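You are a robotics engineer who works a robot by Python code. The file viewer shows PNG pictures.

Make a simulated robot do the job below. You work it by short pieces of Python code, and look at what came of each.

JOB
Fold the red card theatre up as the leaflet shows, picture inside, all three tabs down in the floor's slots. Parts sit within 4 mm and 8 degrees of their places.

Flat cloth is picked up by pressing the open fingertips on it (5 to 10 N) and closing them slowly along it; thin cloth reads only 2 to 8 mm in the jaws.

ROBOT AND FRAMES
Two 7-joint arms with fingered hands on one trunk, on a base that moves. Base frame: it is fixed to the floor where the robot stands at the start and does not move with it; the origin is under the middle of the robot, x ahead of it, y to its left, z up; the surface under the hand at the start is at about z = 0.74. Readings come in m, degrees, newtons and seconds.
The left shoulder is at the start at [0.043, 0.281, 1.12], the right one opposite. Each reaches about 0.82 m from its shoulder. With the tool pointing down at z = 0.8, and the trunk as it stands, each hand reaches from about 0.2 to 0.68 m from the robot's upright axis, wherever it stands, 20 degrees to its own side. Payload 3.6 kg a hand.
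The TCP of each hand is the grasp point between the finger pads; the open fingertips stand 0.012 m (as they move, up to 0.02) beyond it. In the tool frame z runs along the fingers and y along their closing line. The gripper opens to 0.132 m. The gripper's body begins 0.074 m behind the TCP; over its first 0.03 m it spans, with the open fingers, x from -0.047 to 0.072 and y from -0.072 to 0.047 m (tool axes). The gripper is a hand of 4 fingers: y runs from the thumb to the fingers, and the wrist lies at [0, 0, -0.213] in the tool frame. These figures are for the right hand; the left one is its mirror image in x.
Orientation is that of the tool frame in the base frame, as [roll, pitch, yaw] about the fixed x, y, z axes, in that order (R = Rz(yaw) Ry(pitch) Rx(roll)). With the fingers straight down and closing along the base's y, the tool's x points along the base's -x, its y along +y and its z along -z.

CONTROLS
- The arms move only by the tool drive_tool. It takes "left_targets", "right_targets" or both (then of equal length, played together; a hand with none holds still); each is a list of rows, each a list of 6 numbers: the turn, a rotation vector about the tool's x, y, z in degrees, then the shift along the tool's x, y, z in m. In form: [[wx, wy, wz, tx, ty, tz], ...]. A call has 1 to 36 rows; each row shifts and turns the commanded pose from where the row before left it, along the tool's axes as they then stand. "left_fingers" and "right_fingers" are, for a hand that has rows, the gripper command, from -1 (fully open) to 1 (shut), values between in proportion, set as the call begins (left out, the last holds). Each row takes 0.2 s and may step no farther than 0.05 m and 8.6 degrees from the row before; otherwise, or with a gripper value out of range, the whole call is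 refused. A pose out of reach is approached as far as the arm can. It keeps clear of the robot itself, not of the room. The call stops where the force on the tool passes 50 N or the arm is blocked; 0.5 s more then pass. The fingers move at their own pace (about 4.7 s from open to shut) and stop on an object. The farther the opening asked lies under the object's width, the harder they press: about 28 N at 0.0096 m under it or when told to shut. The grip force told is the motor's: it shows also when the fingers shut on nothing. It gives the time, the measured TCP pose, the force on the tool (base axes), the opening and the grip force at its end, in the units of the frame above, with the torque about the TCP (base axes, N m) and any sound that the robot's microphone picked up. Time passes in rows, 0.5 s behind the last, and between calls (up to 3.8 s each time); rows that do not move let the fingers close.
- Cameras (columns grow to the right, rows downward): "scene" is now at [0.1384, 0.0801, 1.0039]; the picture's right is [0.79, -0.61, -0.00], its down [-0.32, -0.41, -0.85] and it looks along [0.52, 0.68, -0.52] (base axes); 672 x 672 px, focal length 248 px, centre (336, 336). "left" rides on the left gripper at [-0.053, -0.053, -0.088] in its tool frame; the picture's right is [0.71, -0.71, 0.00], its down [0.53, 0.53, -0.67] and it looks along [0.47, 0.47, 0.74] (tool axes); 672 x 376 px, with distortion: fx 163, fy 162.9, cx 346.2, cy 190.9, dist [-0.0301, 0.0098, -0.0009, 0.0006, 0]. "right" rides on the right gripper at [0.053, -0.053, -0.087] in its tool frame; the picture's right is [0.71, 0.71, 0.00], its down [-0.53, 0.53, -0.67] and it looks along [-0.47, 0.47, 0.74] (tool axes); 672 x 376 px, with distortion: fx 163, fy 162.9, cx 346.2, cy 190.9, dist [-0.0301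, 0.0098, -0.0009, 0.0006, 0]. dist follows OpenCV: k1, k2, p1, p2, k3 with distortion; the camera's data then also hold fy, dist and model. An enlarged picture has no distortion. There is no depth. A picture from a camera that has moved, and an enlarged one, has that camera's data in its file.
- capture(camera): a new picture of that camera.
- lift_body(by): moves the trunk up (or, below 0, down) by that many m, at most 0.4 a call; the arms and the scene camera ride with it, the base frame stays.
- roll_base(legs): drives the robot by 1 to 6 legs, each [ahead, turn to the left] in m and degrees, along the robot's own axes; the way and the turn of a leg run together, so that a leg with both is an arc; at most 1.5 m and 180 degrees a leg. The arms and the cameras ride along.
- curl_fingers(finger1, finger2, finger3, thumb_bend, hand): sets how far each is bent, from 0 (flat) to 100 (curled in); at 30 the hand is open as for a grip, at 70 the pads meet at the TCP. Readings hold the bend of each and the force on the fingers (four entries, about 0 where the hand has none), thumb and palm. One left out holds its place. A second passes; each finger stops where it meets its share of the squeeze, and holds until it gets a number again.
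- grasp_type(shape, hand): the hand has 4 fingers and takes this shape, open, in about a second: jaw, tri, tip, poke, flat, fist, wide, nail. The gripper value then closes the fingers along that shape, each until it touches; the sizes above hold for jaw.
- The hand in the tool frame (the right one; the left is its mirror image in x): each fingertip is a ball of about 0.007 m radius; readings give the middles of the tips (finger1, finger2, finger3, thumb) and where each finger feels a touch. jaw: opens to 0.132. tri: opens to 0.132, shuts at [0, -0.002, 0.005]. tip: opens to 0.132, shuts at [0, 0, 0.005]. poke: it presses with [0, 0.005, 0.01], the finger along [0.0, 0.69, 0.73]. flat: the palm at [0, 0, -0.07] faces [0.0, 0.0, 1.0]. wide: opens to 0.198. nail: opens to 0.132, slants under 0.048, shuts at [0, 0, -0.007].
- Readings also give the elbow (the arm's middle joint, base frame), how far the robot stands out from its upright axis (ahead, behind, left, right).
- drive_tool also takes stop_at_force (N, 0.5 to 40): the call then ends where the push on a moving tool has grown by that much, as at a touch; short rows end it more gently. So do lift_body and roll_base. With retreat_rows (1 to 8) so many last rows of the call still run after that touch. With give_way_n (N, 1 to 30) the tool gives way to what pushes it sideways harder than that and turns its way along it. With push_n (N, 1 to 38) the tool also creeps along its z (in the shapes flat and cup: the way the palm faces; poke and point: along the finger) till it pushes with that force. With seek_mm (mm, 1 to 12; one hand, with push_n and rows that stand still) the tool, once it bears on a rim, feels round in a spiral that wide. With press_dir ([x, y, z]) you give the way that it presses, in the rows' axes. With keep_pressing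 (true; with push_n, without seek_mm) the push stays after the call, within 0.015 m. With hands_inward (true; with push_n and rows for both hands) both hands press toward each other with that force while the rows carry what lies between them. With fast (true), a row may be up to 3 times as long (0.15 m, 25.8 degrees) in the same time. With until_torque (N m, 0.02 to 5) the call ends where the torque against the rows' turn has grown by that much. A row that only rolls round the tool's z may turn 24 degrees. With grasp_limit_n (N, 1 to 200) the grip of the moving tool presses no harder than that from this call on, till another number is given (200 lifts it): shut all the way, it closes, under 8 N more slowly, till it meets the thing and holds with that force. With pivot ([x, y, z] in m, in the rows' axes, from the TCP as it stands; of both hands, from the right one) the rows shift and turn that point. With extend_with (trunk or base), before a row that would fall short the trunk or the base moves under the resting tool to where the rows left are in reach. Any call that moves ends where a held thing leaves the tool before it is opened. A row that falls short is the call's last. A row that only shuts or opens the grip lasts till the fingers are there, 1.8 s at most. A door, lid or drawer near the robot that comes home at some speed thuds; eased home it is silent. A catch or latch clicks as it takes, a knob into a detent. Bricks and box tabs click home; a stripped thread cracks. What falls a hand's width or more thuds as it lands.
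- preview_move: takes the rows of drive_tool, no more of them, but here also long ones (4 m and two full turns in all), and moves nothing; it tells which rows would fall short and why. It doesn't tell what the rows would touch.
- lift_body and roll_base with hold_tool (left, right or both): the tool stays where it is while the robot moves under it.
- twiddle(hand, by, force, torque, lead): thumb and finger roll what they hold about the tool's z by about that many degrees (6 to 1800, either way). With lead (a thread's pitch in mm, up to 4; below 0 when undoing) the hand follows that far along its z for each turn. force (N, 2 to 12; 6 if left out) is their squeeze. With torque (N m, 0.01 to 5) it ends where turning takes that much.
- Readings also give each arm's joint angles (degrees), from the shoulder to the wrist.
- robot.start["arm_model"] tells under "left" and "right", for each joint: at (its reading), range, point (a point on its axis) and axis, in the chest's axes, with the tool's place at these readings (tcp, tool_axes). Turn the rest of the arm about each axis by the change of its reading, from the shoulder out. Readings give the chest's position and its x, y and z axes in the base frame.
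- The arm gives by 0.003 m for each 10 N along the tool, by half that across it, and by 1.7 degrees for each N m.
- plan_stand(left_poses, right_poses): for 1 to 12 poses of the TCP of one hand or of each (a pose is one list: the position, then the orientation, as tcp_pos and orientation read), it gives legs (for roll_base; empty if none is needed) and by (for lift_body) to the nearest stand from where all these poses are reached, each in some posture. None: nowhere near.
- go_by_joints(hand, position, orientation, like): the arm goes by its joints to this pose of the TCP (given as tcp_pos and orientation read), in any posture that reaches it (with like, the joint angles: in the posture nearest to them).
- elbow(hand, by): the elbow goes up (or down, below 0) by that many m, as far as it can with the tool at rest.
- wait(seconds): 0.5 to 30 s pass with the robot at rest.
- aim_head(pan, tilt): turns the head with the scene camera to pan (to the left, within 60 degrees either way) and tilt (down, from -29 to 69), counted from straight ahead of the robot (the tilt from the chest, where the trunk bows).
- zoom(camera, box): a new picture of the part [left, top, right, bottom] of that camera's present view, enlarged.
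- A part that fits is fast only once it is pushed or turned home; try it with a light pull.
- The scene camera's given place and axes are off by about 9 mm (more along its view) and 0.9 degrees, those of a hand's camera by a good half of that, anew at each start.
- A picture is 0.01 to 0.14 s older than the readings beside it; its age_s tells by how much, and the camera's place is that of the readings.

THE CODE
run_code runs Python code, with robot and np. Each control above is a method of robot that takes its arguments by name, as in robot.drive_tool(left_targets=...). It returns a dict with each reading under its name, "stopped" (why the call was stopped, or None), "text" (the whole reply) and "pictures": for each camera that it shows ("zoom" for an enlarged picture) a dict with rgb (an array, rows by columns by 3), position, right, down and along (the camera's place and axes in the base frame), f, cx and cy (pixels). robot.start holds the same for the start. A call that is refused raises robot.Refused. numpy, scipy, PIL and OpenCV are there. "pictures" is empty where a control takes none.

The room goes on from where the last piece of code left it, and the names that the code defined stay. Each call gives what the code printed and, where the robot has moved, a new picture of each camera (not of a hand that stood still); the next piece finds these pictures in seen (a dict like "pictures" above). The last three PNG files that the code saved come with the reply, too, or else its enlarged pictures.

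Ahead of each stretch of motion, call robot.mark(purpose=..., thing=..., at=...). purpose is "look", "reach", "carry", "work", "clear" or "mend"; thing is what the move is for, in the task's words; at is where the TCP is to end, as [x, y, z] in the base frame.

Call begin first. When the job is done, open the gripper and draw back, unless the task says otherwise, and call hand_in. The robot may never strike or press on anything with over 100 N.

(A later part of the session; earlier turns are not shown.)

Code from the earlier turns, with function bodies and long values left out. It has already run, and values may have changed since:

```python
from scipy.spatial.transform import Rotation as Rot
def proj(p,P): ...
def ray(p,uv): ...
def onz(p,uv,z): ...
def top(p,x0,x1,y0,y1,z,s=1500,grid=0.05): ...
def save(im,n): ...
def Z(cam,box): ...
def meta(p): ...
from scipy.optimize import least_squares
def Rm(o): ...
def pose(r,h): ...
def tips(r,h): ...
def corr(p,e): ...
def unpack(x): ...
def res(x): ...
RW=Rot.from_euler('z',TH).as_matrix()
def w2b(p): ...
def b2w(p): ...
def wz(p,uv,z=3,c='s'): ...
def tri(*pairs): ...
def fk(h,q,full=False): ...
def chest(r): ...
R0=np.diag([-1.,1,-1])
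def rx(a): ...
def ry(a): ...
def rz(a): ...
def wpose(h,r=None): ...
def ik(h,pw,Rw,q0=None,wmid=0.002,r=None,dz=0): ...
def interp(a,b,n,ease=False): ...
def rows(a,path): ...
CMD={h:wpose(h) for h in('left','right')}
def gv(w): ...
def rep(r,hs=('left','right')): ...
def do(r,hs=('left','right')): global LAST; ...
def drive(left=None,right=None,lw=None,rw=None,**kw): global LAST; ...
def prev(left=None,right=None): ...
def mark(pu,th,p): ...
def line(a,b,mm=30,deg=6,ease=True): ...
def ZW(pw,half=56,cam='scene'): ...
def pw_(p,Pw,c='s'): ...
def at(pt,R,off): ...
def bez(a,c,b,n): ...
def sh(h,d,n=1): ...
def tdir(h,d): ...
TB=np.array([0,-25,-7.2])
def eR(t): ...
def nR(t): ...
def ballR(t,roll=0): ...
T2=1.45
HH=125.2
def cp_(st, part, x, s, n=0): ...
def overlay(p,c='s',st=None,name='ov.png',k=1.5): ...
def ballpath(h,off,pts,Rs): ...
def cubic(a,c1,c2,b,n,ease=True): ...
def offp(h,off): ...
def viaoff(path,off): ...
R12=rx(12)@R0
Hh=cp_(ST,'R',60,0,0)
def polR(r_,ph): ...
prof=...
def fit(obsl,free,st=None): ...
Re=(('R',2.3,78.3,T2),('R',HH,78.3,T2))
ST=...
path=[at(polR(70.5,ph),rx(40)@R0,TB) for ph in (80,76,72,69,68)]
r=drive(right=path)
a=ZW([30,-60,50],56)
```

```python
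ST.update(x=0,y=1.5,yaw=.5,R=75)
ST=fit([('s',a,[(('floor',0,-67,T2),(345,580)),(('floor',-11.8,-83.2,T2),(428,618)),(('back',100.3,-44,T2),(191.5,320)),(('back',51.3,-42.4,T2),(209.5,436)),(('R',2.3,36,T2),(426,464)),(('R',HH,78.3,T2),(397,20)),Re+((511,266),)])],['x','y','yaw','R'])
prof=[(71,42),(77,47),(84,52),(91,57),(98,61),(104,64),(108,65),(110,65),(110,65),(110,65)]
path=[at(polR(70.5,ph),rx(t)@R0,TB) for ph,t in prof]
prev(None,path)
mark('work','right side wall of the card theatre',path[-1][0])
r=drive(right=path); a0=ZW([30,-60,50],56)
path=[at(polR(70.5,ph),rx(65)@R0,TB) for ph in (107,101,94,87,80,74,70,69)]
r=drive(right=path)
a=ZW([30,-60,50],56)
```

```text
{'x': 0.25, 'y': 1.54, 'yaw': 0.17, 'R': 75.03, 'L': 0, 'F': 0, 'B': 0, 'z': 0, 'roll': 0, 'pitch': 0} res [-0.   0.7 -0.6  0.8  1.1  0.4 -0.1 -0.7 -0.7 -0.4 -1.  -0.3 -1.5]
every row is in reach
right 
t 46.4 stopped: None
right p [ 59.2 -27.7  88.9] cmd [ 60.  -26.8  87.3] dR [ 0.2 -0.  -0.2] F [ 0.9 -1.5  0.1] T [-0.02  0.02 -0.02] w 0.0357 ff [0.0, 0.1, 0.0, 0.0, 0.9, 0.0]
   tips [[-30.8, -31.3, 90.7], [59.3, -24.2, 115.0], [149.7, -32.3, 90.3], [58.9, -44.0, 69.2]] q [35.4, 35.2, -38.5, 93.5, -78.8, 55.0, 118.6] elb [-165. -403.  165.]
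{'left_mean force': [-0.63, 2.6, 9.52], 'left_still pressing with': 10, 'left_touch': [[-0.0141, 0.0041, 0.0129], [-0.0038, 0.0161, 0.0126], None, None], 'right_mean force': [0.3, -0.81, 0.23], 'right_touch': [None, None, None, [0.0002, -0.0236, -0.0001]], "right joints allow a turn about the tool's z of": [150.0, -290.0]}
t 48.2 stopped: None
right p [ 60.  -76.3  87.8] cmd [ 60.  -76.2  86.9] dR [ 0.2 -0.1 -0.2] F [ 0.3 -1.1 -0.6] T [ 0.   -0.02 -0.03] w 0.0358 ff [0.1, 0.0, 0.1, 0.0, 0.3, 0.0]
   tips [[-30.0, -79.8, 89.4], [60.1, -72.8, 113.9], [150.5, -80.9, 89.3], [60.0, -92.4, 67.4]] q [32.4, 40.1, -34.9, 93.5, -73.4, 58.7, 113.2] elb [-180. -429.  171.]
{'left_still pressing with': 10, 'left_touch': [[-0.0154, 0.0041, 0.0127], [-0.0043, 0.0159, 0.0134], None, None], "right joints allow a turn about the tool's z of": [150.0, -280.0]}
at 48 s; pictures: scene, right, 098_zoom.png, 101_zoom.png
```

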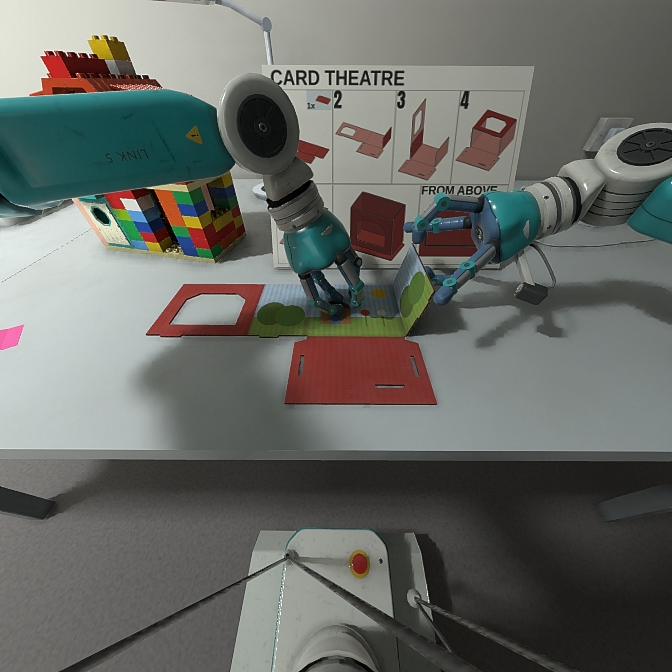

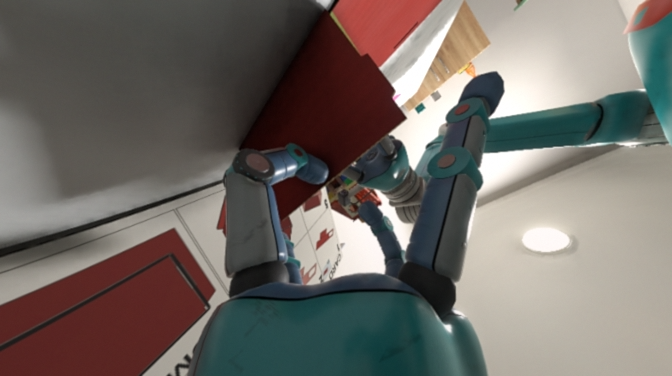

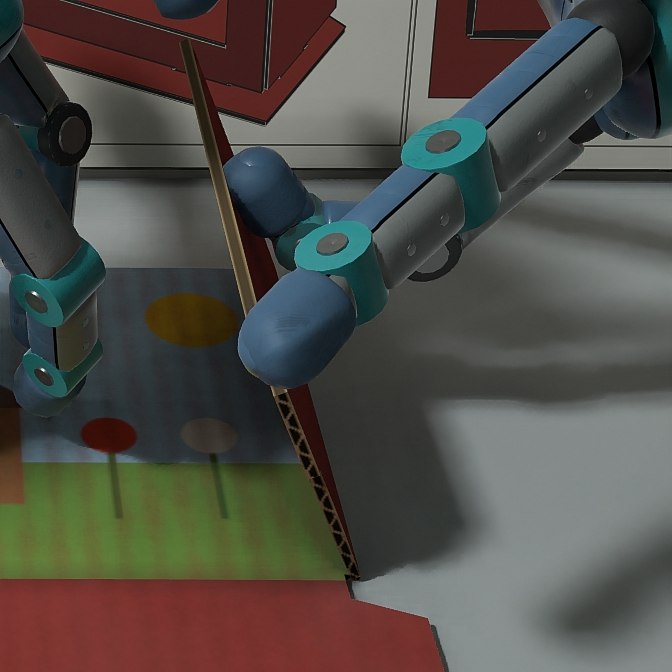

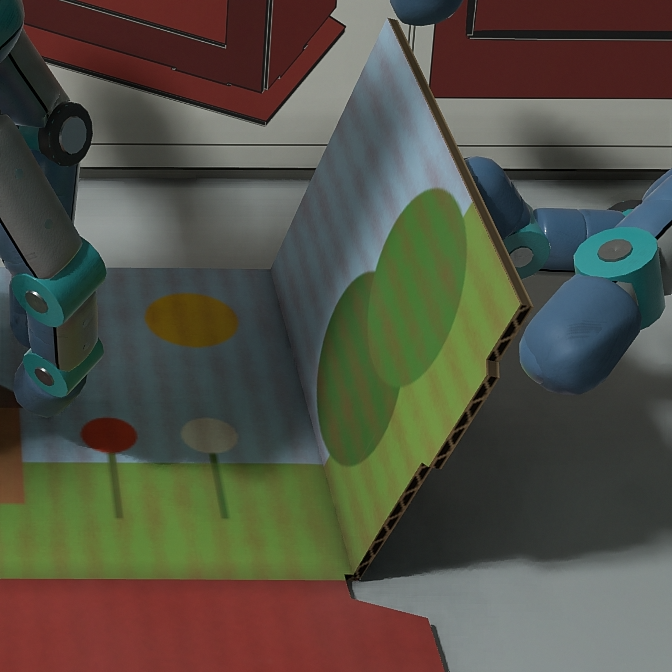

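```python
s0=fit([('s',a0,[(('R',HH,78.3,T2),(180,42)),Re+((246,315),)])],['R'],dict(ST,R=116))
ST=fit([('s',a,[(('R',HH,78.3,T2),(388,18)),(('R',2.3,78.3,T2),(521,304))])],['R'])
path=[at(polR(70.5,ph),rx(t)@R0,TB) for ph,t in ((66,64),(60,62),(54,60),(49,58),(47,58))]
mark('work','right side wall of the card theatre',path[-1][0])
r=drive(right=path)
a=ZW([30,-70,50],56)
```

```text
{'x': 0.25, 'y': 1.54, 'yaw': 0.17, 'R': 115.59, 'L': 0, 'F': 0, 'B': 0, 'z': 0, 'roll': 0, 'pitch': 0} res [-0.5 -0.4 -0.2]
{'x': 0.25, 'y': 1.54, 'yaw': 0.17, 'R': 76.66, 'L': 0, 'F': 0, 'B': 0, 'z': 0, 'roll': 0, 'pitch': 0} res [-0.1 -0.2  0.2 -0.4]
t 49.6 stopped: None
right p [ 59.1 -96.3  68.6] cmd [ 60.  -96.8  70.4] dR [0. 0. 0.] F [-0.1  0.  -1. ] T [ 0.06 -0.01 -0.01] w 0.0358 ff [0.0, 0.0, 0.0, 0.0, 0.0, 0.1]
   tips [[-30.9, -99.9, 70.9], [59.2, -89.6, 94.0], [149.6, -100.4, 70.5], [59.1, -114.8, 50.4]] q [33.9, 43.5, -37.5, 94.4, -77.3, 59.7, 116.4] elb [-177. -439.  185.]
{'left_still pressing with': 10, 'left_touch': [[-0.0155, 0.0035, 0.0132], [-0.0037, 0.016, 0.0128], None, None], "right joints allow a turn about the tool's z of": [150.0, -290.0]}
at 50 s; pictures: scene, right, 105_zoom.png
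```

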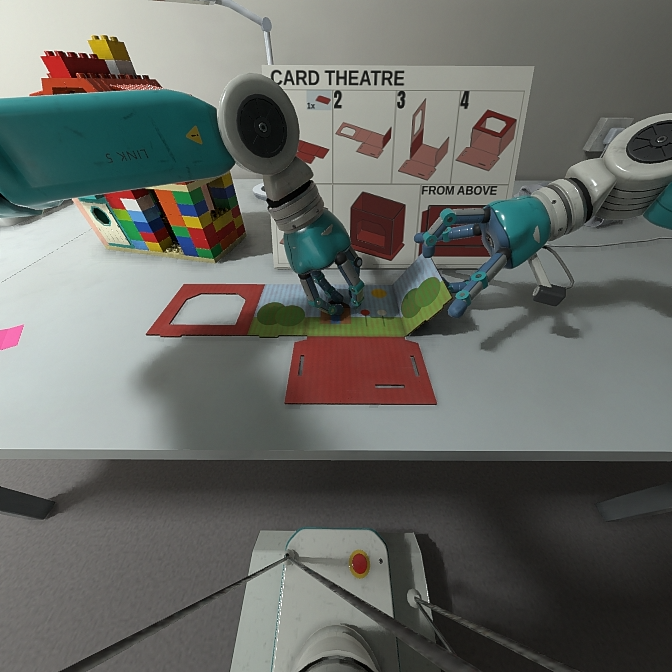

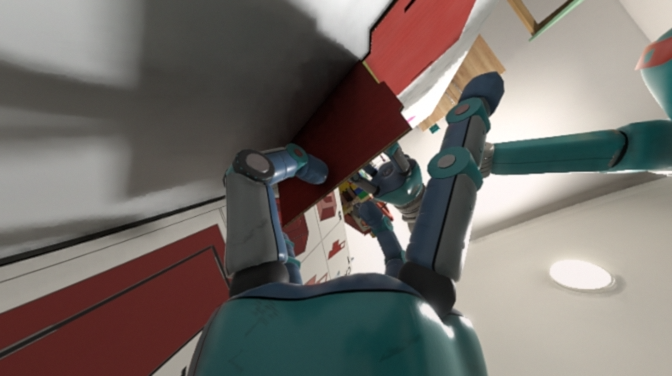

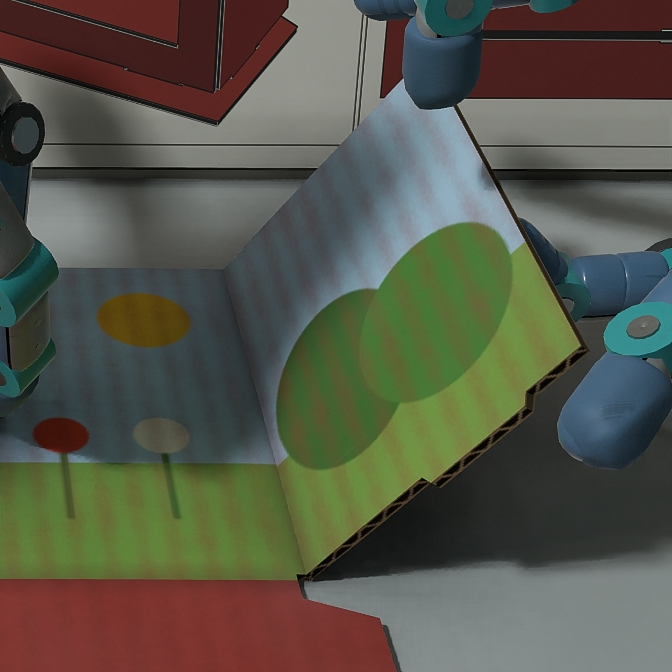

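```python
ST=fit([('s',a,[(('R',2.3,78.3,T2),(581,345)),(('R',2.3,36,T2),(423,478))])],['R'],dict(ST,R=55))
b=ZW([59,-112,55],56,'right'); c=ZW([59,-112,55],56,'left')
```

```text
{'x': 0.25, 'y': 1.54, 'yaw': 0.17, 'R': 57.26, 'L': 0, 'F': 0, 'B': 0, 'z': 0, 'roll': 0, 'pitch': 0} res [ 0.8  0.3 -2.3  0.1]
at 50 s; pictures: 108_zoom.png, 110_zoom.png
```

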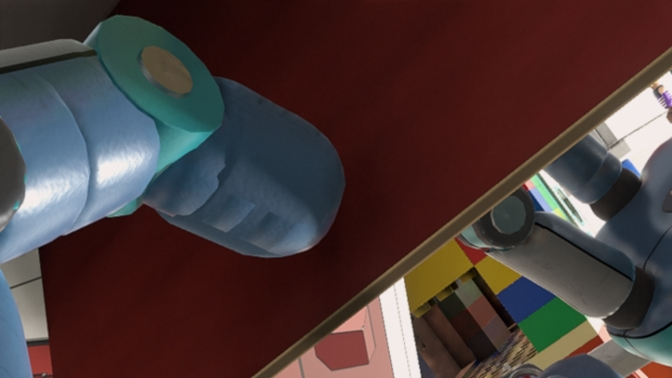

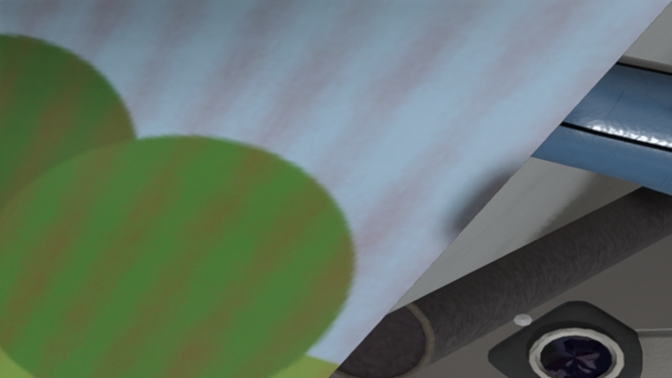

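```python
prof=[(52,59),(62,61),(74,63),(87,65),(100,66),(111,67),(120,68),(124.5,68),(126,68)]
path=[at(polR(70.5,ph),rx(t)@R0,TB) for ph,t in prof]
mark('work','right side wall of the card theatre',path[-1][0])
r=drive(right=path)
for i in range(6):
    r=robot.wait(seconds=0.6); LAST=r
    print(r['time_s'],r['right_finger forces'][4],(np.array(r.get('right_mean force',r['right_ft_force']))@RW).round(2))
a=ZW([30,-50,50],56)
```

```text
t 51.8 stopped: None
right p [ 60.1 -11.2  78.6] cmd [ 60.  -10.6  79. ] dR [0.1 0.  0.2] F [-0.6 -0.1  1.2] T [-0.1   0.01 -0.01] w 0.0354 ff [0.0, 0.0, 0.0, 0.1, 1.3, 0.0]
   tips [[-29.8, -15.5, 80.2], [60.2, -9.0, 104.8], [150.7, -15.3, 79.8], [60.3, -26.8, 58.8]] q [35.1, 32.5, -39.5, 90.4, -76.6, 53.4, 114.5] elb [-164. -392.  156.]
{'left_still pressing with': 10, 'left_touch': [[-0.0154, 0.0043, 0.0124], [-0.0033, 0.0157, 0.0127], None, None], 'right_touch': [None, None, None, [0.0, -0.0457, -0.0044]], "right joints allow a turn about the tool's z of": [60.0, -280.0]}
52.4 1.4 [ 0.39 -0.8   0.83]
53.0 1.3 [-0.13 -0.75  0.77]
53.6 1.1 [-0.19 -0.18  1.47]
54.2 1.3 [-0.21 -0.73  0.8 ]
54.8 1.0 [-0.15 -0.73  0.85]
55.4 1.2 [-0.27 -0.85  0.85]
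at 55 s; pictures: scene, right, 119_zoom.png
```

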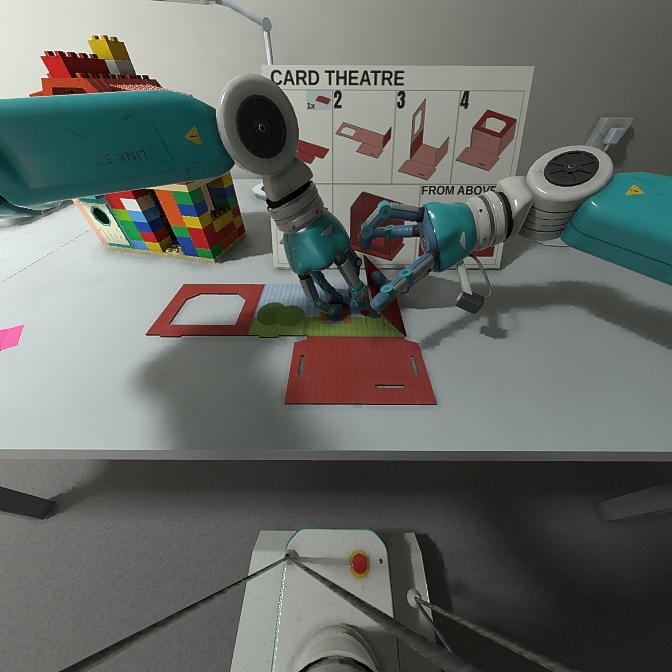

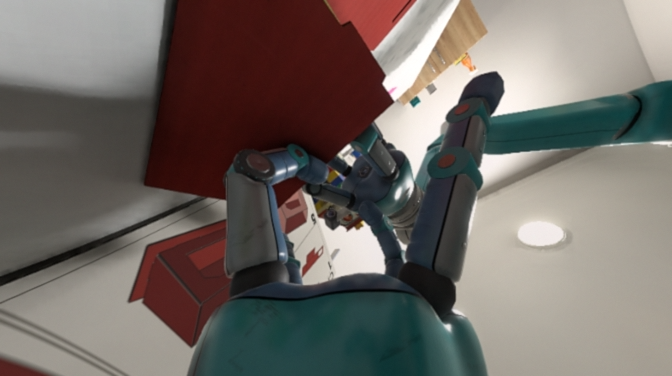

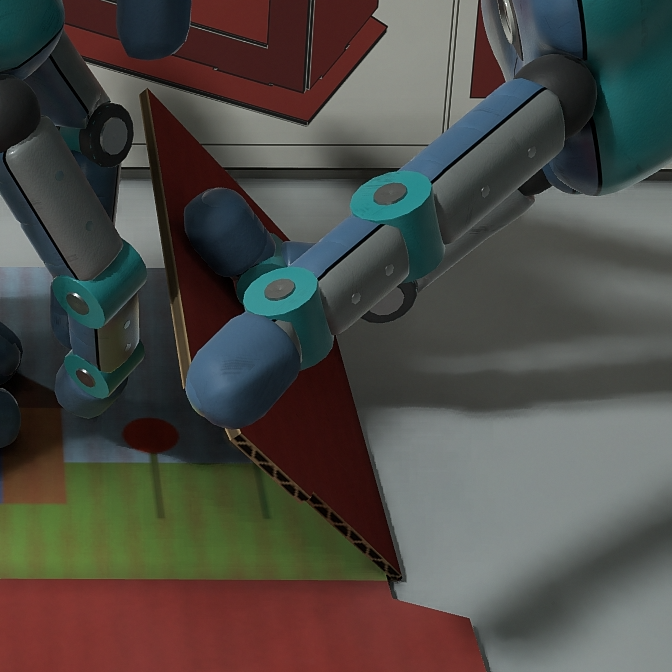

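```python
ST=fit([('s',a,[(('R',HH,78.3,-T2),(148,89)),(('R',HH,78.3,T2),(141,94)),Re+((183,385),)])],['R'],dict(ST,R=134))
th0=ST['R']
LT=np.array(LAST['left_fingertips'])[:2].mean(0)*1000
lp=offp('left',LT)
pl=[at(lp[0]+[0,1.8*k/5,0],rx(-15*k/5)@lp[1],LT) for k in range(1,6)]
mark('work','back panel of the card theatre',pl[-1][0])
r=drive(left=pl,push_n=10,press_dir=tdir('left',[0,0.13,-1]),keep_pressing=True)
JB=np.array([0,-43,-15.5]); j0=offp('right',JB)
def jarc(d): return at(Hh+rx(-d)@(j0[0]-Hh),j0[1],JB)
d=149-th0
path=[jarc(d*k) for k in (.2,.5,.8,.95,1,1,1,1)]
mark('work','right side wall of the card theatre',path[-1][0])
r=drive(right=path)
a=ZW([30,-40,40],56)
```

```text
{'x': 0.25, 'y': 1.54, 'yaw': 0.17, 'R': 133.59, 'L': 0, 'F': 0, 'B': 0, 'z': 0, 'roll': 0, 'pitch': 0} res [-0.7 -2.8 -2.3 -0.7 -0. ]
t 56.8 stopped: None
left p [59.4 22.  20.2] cmd [59.  21.3 21.5] dR [ 0.2  0.2 -0.2] F [-0.6  2.1  8.7] T [0.09 0.02 0.03] w 0.0196 ff [3.9, 5.1, 0.0, 0.0, 0.1, 0.1]
   tips [[71.0, 27.5, 9.1], [47.9, 27.3, 9.4], [47.5, 9.3, 24.1], [71.5, 9.5, 23.4]] q [48.6, 27.5, -54.5, 88.6, -104.8, 59.6, 8.4] elb [-106.  398.  191.]
{'left_still pressing with': 10, 'left_touch': [[-0.0211, 0.004, 0.0091], [-0.0042, 0.0208, 0.0103], None, None], 'right_touch': [None, None, None, [0.0, -0.0448, -0.0053]], "left joints allow a turn about the tool's z of": [180.0, -180.0]}
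t 58.5 stopped: None
right p [60.2  0.1 70.9] cmd [60.   0.  70.2] dR [-0.   0.2  0.1] F [-0.6 -0.6  1.2] T [-0.    0.02 -0.04] w 0.0359 ff [0.0, 0.1, 0.1, 0.1, 1.2, 0.0]
   tips [[-29.8, -4.0, 72.8], [60.4, 2.4, 97.1], [150.7, -4.1, 71.8], [60.9, -15.2, 50.8]] q [35.2, 30.9, -40.5, 89.1, -77.4, 52.5, 114.0] elb [-164. -379.  151.]
{'left_mean force': [-0.69, 1.68, 9.04], 'left_still pressing with': 10, 'left_touch': [[-0.021, 0.004, 0.0085], [-0.0045, 0.0216, 0.0091], None, None], 'right_mean force': [-0.05, -0.55, 1.11], 'right_touch': [None, None, None, [0.0006, -0.0468, -0.006]], "right joints allow a turn about the tool's z of": [60.0, -280.0]}
at 59 s; pictures: scene, right, left, 124_zoom.png
```

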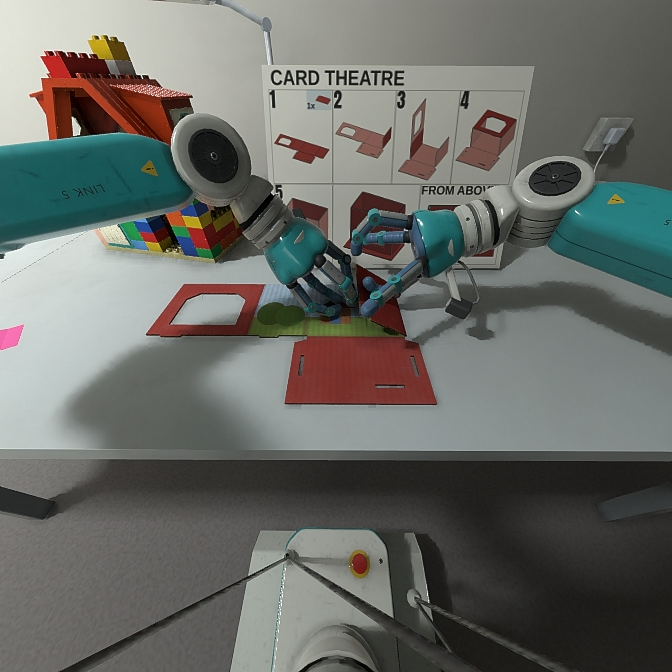

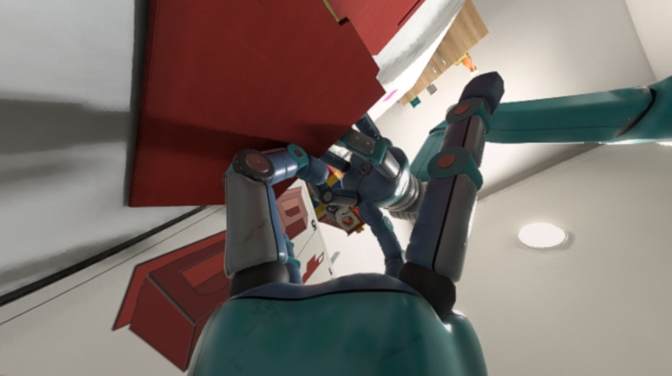

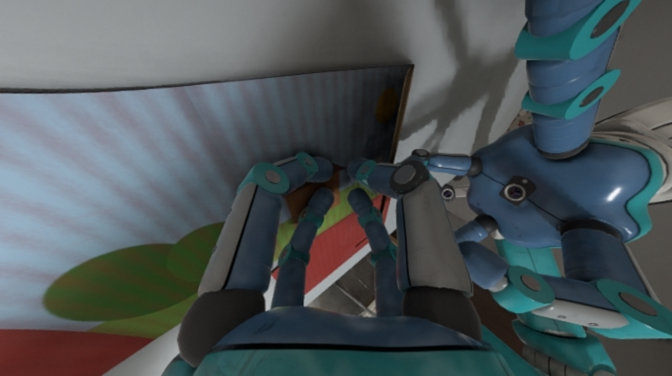

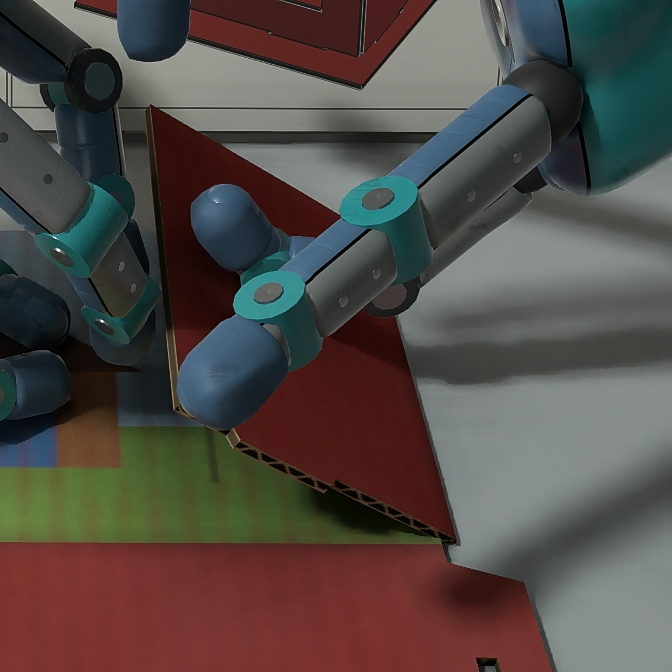

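```python
s0=fit([('s',a,[(('R',HH,78.3,-T2),(150,104)),(('R',2.3,78.3,T2),(173,410))])],['R'],dict(ST,R=149))
path=[jarc(d*0.75),jarc(d*0.2)]+[at(polR(70.5,ph),rx(t)@R0,TB) for ph,t in ((117,67),(106,65),(95,63),(85,61),(77,60),(71,59),(66,58),(64,58))]
mark('work','right side wall of the card theatre',path[-1][0])
r=drive(right=path)
a=ZW([30,-60,55],56)
```

```text
{'x': 0.25, 'y': 1.54, 'yaw': 0.17, 'R': 148.22, 'L': 0, 'F': 0, 'B': 0, 'z': 0, 'roll': 0, 'pitch': 0} res [-1.1 -0.8 -0.9 -0.9]
t 61.0 stopped: None
right p [ 60.9 -80.7  82.6] cmd [ 60.  -79.6  82.2] dR [0.2 0.1 0.4] F [-0.   0.6  0.2] T [0.01 0.02 0.  ] w 0.0358 ff [0.0, 0.0, 0.0, 0.0, 0.0, 0.0]
   tips [[-29.1, -85.0, 85.0], [61.0, -74.0, 108.0], [151.4, -84.2, 84.3], [61.2, -98.5, 65.3]] q [35.9, 42.5, -38.3, 95.5, -78.4, 59.2, 119.7] elb [-169. -432.  188.]
{'left_still pressing with': 10, 'left_touch': [[-0.0212, 0.0038, 0.0101], [-0.004, 0.0227, 0.0086], None, None], "right joints allow a turn about the tool's z of": [50.0, -290.0]}
at 61 s; pictures: scene, right, 128_zoom.png
```

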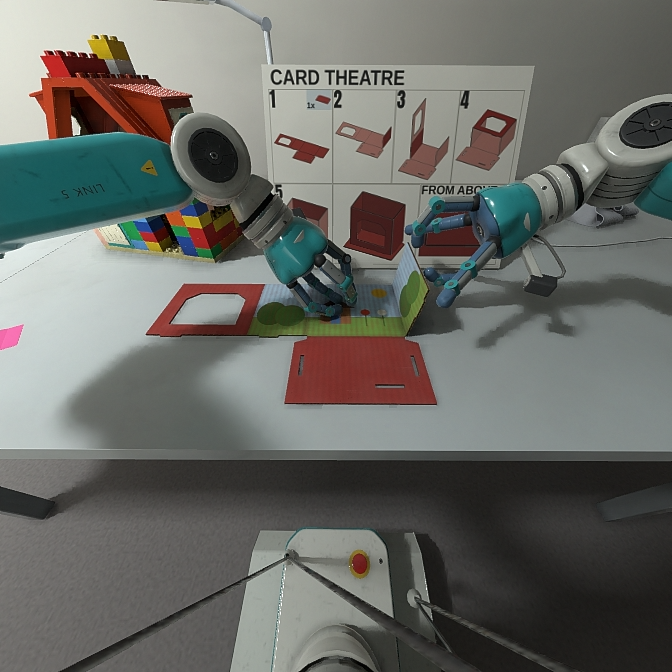

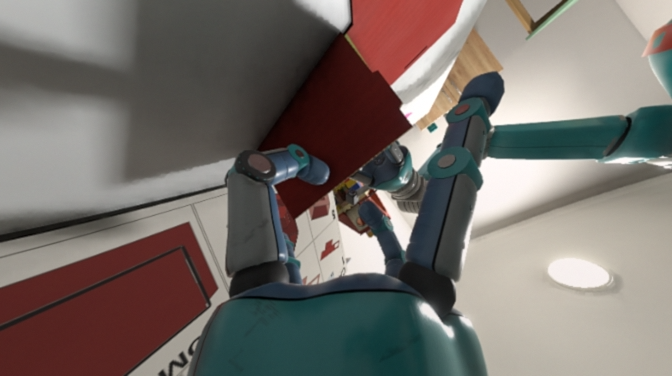

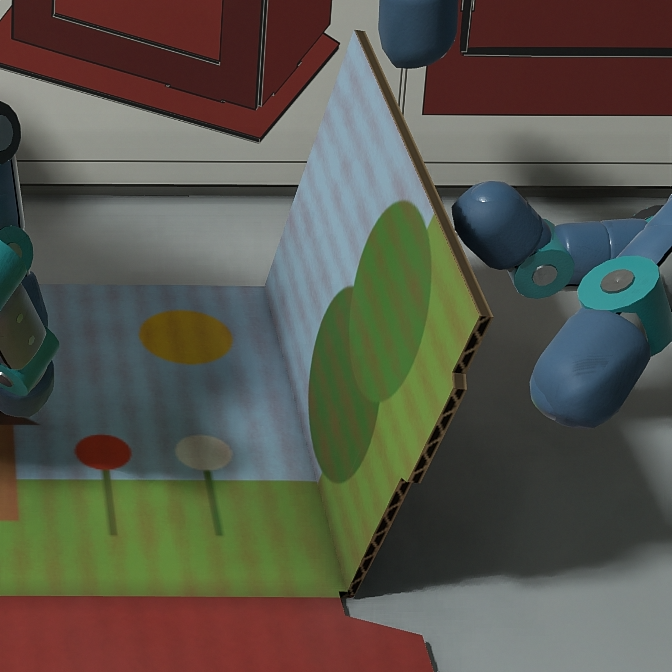

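```python
ST=fit([('s',a,[(('floor',0,-67,T2),(339,598)),(('floor',-11.8,-83.2,T2),(422,635)),(('back',100.3,-44,T2),(186,337)),(('back',51.3,-42.4,T2),(203.5,453)),(('R',HH,78.3,T2),(355,30)),(('R',2.3,78.3,T2),(479,316)),(('R',2.3,78.3,-T2),(493,317))])],['x','y','yaw','R'],dict(ST,R=82))
```

```text
{'x': 0.32, 'y': 1.64, 'yaw': 0.11, 'R': 82.11, 'L': 0, 'F': 0, 'B': 0, 'z': 0, 'roll': 0, 'pitch': 0} res [-0.1  0.  -0.7  1.1  0.9  0.6 -0.1 -0.5 -0.7 -0.2  0.2 -0.9  0.5 -0.1]
at 61 s; pictures: none, as the robot has not moved
```

```python
jv=rx(-d)@(j0[0]-Hh); jr=np.hypot(jv[1],jv[2]); ja=np.degrees(np.arctan2(jv[2],-jv[1])); dl=148.22-ja; print(jr,ja,dl)
c=CMD['left']
pl=[(c[0]+dd,c[1]) for dd in ([0,0,3],[0,3,6],[0,10,6],[0,14,4],[0,14,1.5])]
mark('reach','back panel of the card theatre',pl[-1][0])
drive(left=pl)
r=drive(left=sh('left',[0,0,-1.5],2)+sh('left',[0,0,-1.5],1)*2,push_n=10,press_dir=tdir('left',[0,0,-1]),keep_pressing=True)
def jpose(th,t=62): return at(polR(jr,th-dl),rx(t)@R0,JB)
path=[at(polR(70.5,ph),rx(t)@R0,TB) for ph,t in ((69,58),(78,59),(90,60),(103,61),(116,62))]+[jpose(t) for t in (135,145,152,156,157.3,157.3)]
mark('work','right side wall of the card theatre',path[-1][0])
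r=drive(right=path)
a=ZW([30,-40,30],56)
```

```text
51.16061231349004 137.26753532804614 10.952464671953862
t 62.5 stopped: None
left p [57.9 33.2 21.3] cmd [59.4 36.  21.7] dR [-0.1  0.1 -0. ] F [-0.2  0.6  8.2] T [0.05 0.02 0.03] w 0.0201 ff [3.7, 4.6, 0.1, 0.1, 0.1, 0.1]
   tips [[71.4, 39.9, 9.6], [47.1, 39.1, 9.2], [46.0, 20.5, 25.2], [70.0, 20.6, 24.5]] q [47.6, 29.6, -54.0, 90.3, -103.8, 59.8, 7.7] elb [-112.  401.  191.]
{'left_touch': [[-0.0223, 0.0049, 0.0105], [-0.0034, 0.0202, 0.0106], None, None], "left joints allow a turn about the tool's z of": [180.0, -190.0]}
t 63.8 stopped: None
left p [59.  34.5 19.7] cmd [59.4 36.  20.2] dR [-0.1  0.1 -0. ] F [-0.7  2.8 10.3] T [ 0.11  0.08 -0.05] w 0.0201 ff [2.9, 7.1, 0.0, 0.1, 0.0, 0.1]
   tips [[69.5, 40.0, 9.0], [47.6, 39.6, 9.5], [47.1, 21.8, 23.6], [71.1, 22.0, 22.9]] q [47.7, 29.5, -54.0, 89.9, -103.8, 59.7, 7.3] elb [-112.  401.  191.]
{'left_mean force': [-1.18, 1.01, 10.45], 'left_still pressing with': 10, 'left_touch': [[-0.0212, 0.0046, 0.0094], [-0.0037, 0.0202, 0.0085], None, None], 'right_mean force': [-0.29, -0.12, -0.1], "left joints allow a turn about the tool's z of": [180.0, -190.0]}
t 66.5 stopped: None
right p [59.7  9.2 61.8] cmd [60.   8.4 60.5] dR [-0.1 -0.3  0. ] F [-0.1 -0.9  1. ] T [-0.05  0.   -0.04] w 0.0362 ff [0.0, 0.0, 0.0, 0.0, 1.0, 0.0]
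   tips [[-30.3, 5.4, 63.3], [59.7, 14.2, 87.6], [150.2, 5.0, 63.9], [60.0, -9.0, 42.9]] q [38.5, 31.2, -44.2, 90.1, -84.2, 51.7, 121.4] elb [-151. -380.  163.]
{'left_still pressing with': 10, 'left_touch': [[-0.0207, 0.0037, 0.0086], [-0.0041, 0.0212, 0.0091], None, None], 'right_touch': [None, None, None, [-0.0005, -0.0471, -0.0063]], "right joints allow a turn about the tool's z of": [50.0, -290.0]}
at 66 s; pictures: scene, right, left, 134_zoom.png
```

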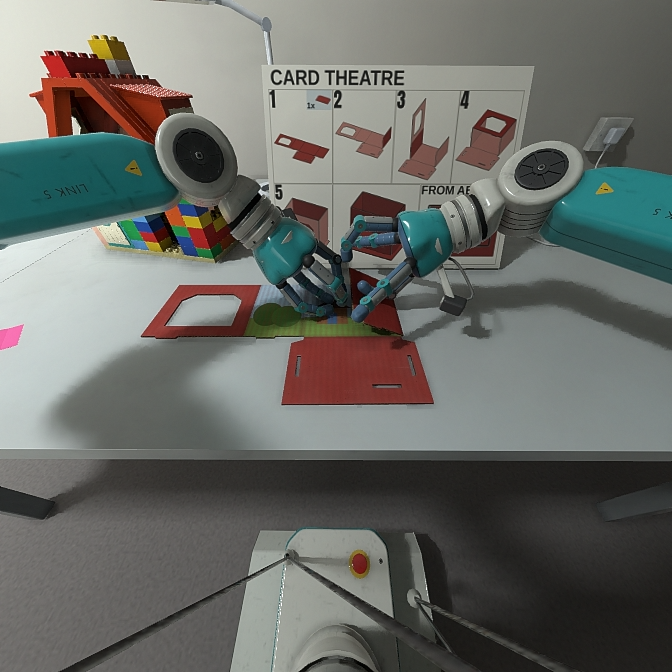

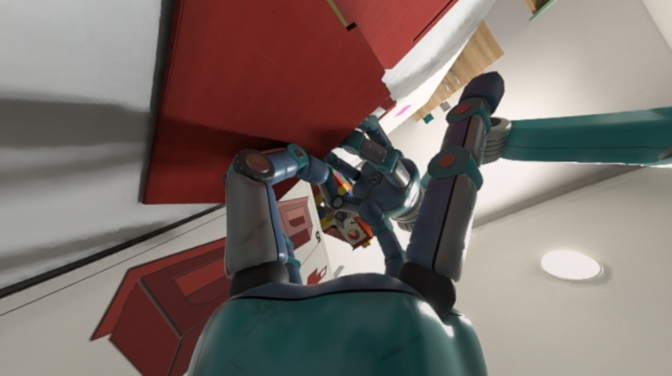

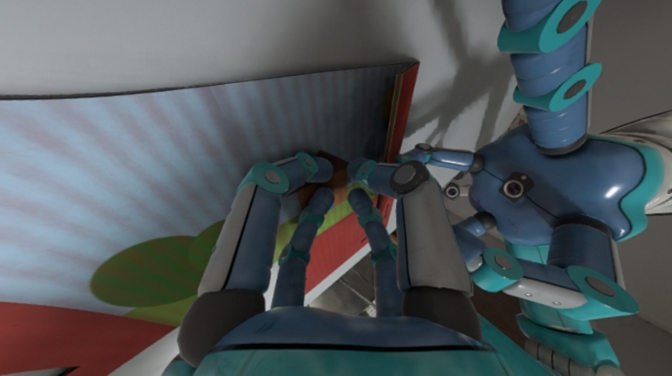

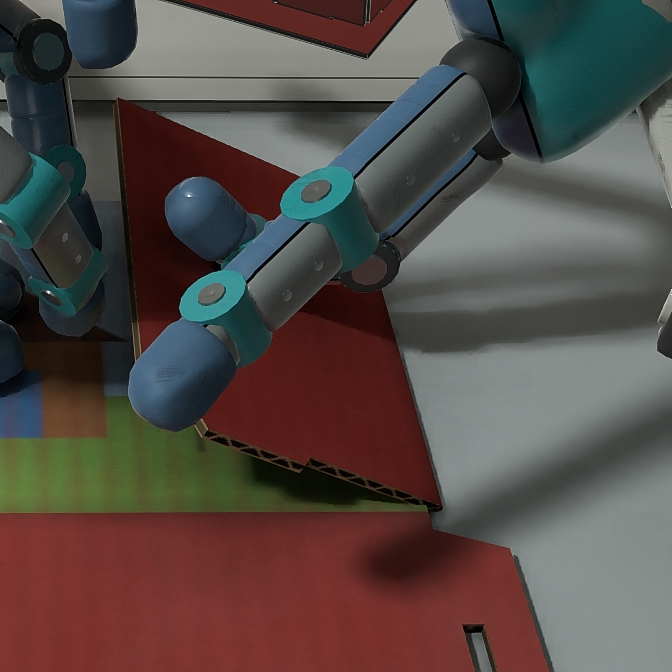

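```python
ST=fit([('s',a,[(('floor',-11.8,-83.2,T2),(510,548)),(('floor',-33.6,-67.8,T2),(462,625)),(('floor',-33.6,-72.5,T2),(484,625)),(('floor',0,67,T2),('floor',0,-67,T2),(0,513.5)),(('floor',0,67,T2),('floor',0,-67,T2),(400,512)),(('R',HH,78.3,-T2),(117,97)),(('R',2.3,0,-T2),(441,505)),(('R',2.3,36,-T2),(310,458))])],['x','y','yaw','R'],dict(ST,R=153))
Hh=cp_(ST,'R',60,0,0); Hh[0]=60
j0=offp('right',JB); d=158.3-ST['R']
path=[jarc(d*k) for k in (.4,.8,1,1)]
mark('work','right side wall of the card theatre',path[-1][0])
r=drive(right=path)
a=ZW([30,-40,30],56)
```

```text
{'x': 0.0, 'y': 5.84, 'yaw': 0.79, 'R': 154.49, 'L': 0, 'F': 0, 'B': 0, 'z': 0, 'roll': 0, 'pitch': 0} res [ 0.1  1.4 -0.1 -0.5 -0.2 -0.6 -0.2 -0.1 -0.2  0.3  0.5  0.3 -0.  -0.9]
t 67.6 stopped: None
right p [60.2 10.  57.7] cmd [60.  10.2 57.9] dR [-0.1 -0.3  0. ] F [ 0.  -0.3  1.3] T [-0.09 -0.01  0.03] w 0.0354 ff [0.0, 0.1, 0.0, 0.1, 0.9, 0.1]
   tips [[-29.8, 6.3, 59.2], [60.2, 15.0, 83.5], [150.7, 5.8, 59.8], [60.4, -6.1, 39.5]] q [38.3, 30.9, -44.4, 89.7, -84.3, 51.5, 121.0] elb [-148. -376.  161.]
{'left_still pressing with': 10, 'left_touch': [[-0.0212, 0.0036, 0.0104], [-0.0041, 0.0206, 0.0104], None, None], 'right_touch': [None, None, None, [0.0004, -0.0469, -0.0067]], "right joints allow a turn about the tool's z of": [50.0, -290.0]}
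at 68 s; pictures: scene, right, 138_zoom.png
```

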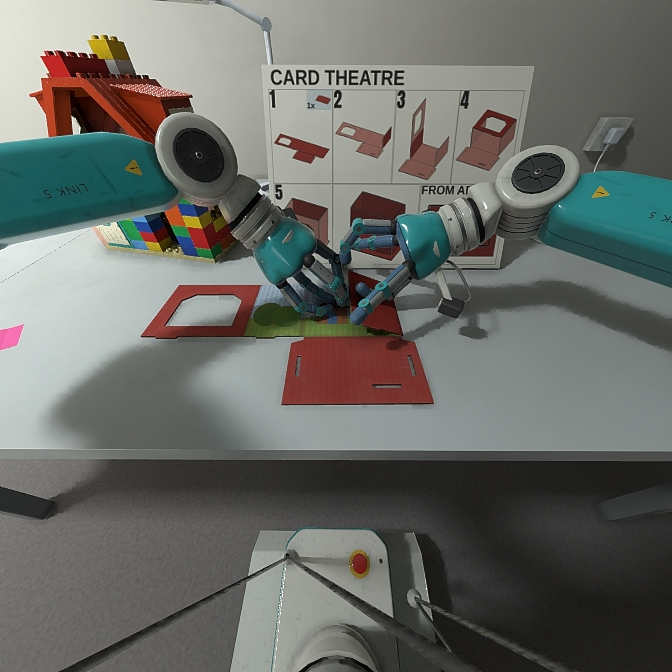

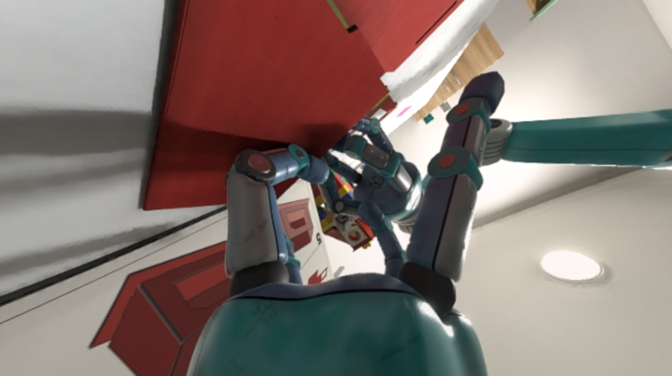

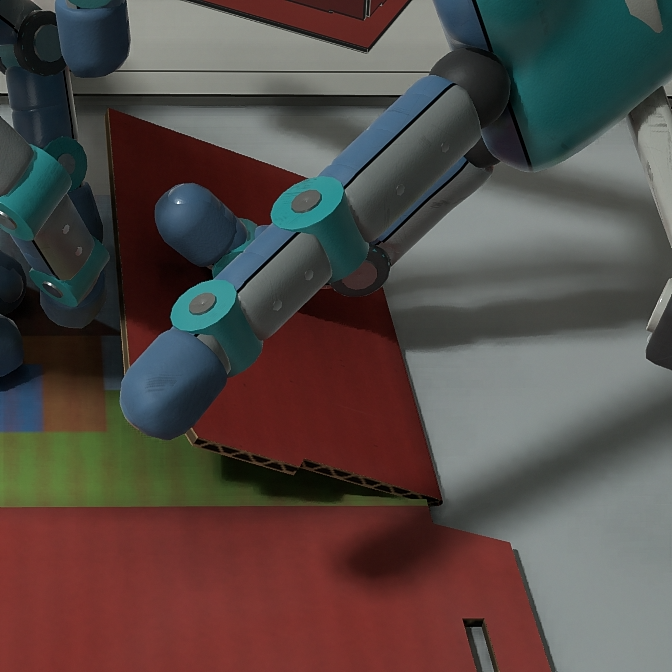

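```python
s0=fit([('s',a,[(('R',HH,78.3,-T2),(108,108)),(('R',2.3,36,-T2),(304,459))])],['R'],dict(ST,R=158))
path=[jarc(-4),jarc(-18)]+[at(polR(70.5,ph),rx(t)@R0,TB) for ph,t in ((117,61),(105,60),(94,58),(85,56),(78,54),(74,53))]
mark('clear','right side wall of the card theatre',path[-1][0])
r=drive(right=path)
a=ZW([30,-55,55],56)
```

```text
{'x': 0.0, 'y': 5.84, 'yaw': 0.79, 'R': 158.53, 'L': 0, 'F': 0, 'B': 0, 'z': 0, 'roll': 0, 'pitch': 0} res [-0.5 -0.2 -0.4 -0.4]
t 69.7 stopped: None
right p [ 59.2 -62.3  85.2] cmd [ 60.  -62.   84.9] dR [-0.1  0.3  0.1] F [ 0.  -0.2 -0.1] T [0.   0.01 0.  ] w 0.036 ff [0.0, 0.0, 0.0, 0.0, 0.1, 0.0]
   tips [[-30.8, -65.9, 88.2], [59.4, -53.3, 109.9], [149.7, -66.1, 87.0], [59.6, -83.3, 69.1]] q [40.7, 42.6, -43.2, 97.8, -83.9, 58.1, 128.2] elb [-149. -429.  201.]
{'left_still pressing with': 10, 'left_touch': [[-0.021, 0.0039, 0.0112], [-0.0035, 0.0206, 0.0101], None, None], "right joints allow a turn about the tool's z of": [40.0, -300.0]}
at 70 s; pictures: scene, right, 142_zoom.png
```

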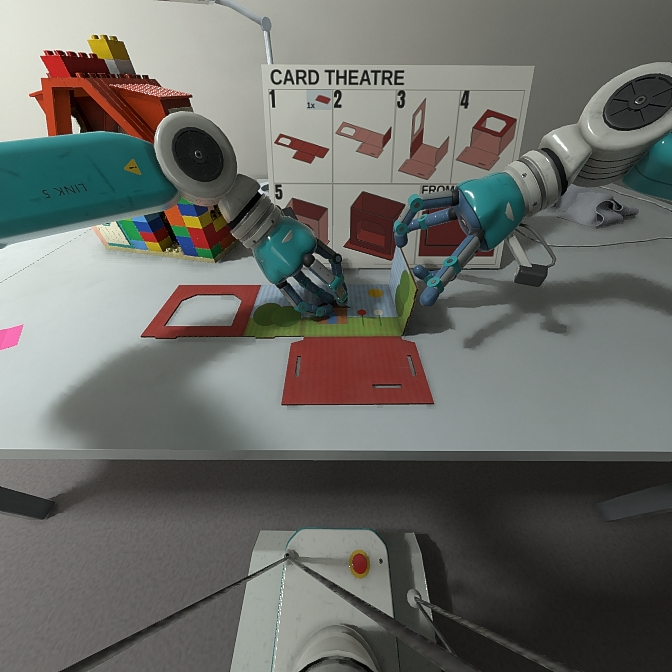

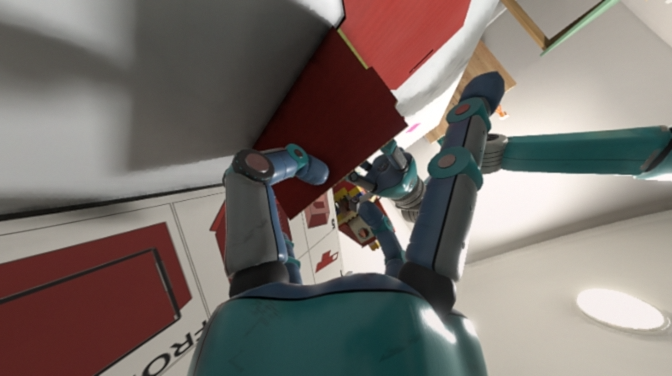

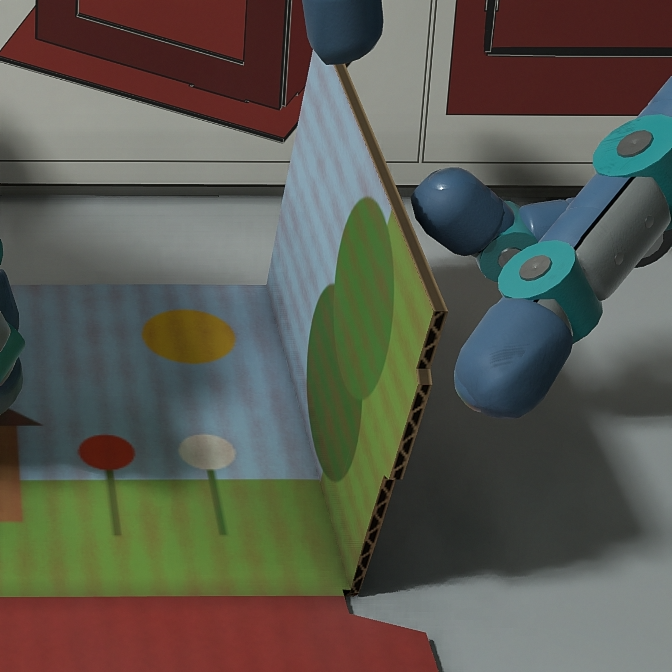

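```python
ob1=[(('floor',0,-67,T2),(343,596)),(('floor',-11.8,-83.2,T2),(426,632)),(('back',100.3,-44,T2),(188.5,336)),(('back',51.3,-42.4,T2),(207,452)),(('back',51.3,-16.8,T2),(106.5,452)),(('R',2.3,78.3,T2),(434,310)),(('R',2.3,78.3,-T2),(447,311)),Re+((334,66),)]
ST=fit([('s',a,ob1)],['x','y','yaw','R'],dict(ST,R=89))
a1=a
a=ZW([30,230,3],62)
b=ZW([-50,5,3],85)
overlay(a,name='o1.png',k=1); overlay(b,name='o2.png',k=1.5)
```

```text
{'x': 0.05, 'y': 5.92, 'yaw': 0.99, 'R': 88.77, 'L': 0, 'F': 0, 'B': 0, 'z': 0, 'roll': 0, 'pitch': 0} res [ 0.2 -0.4 -0.4  0.8  0.8  0.7 -0.1 -0.5 -0.5  0.  -0.7  0.   1.1 -0.8  0.6]
at 70 s; pictures: o1.png, o2.png
```

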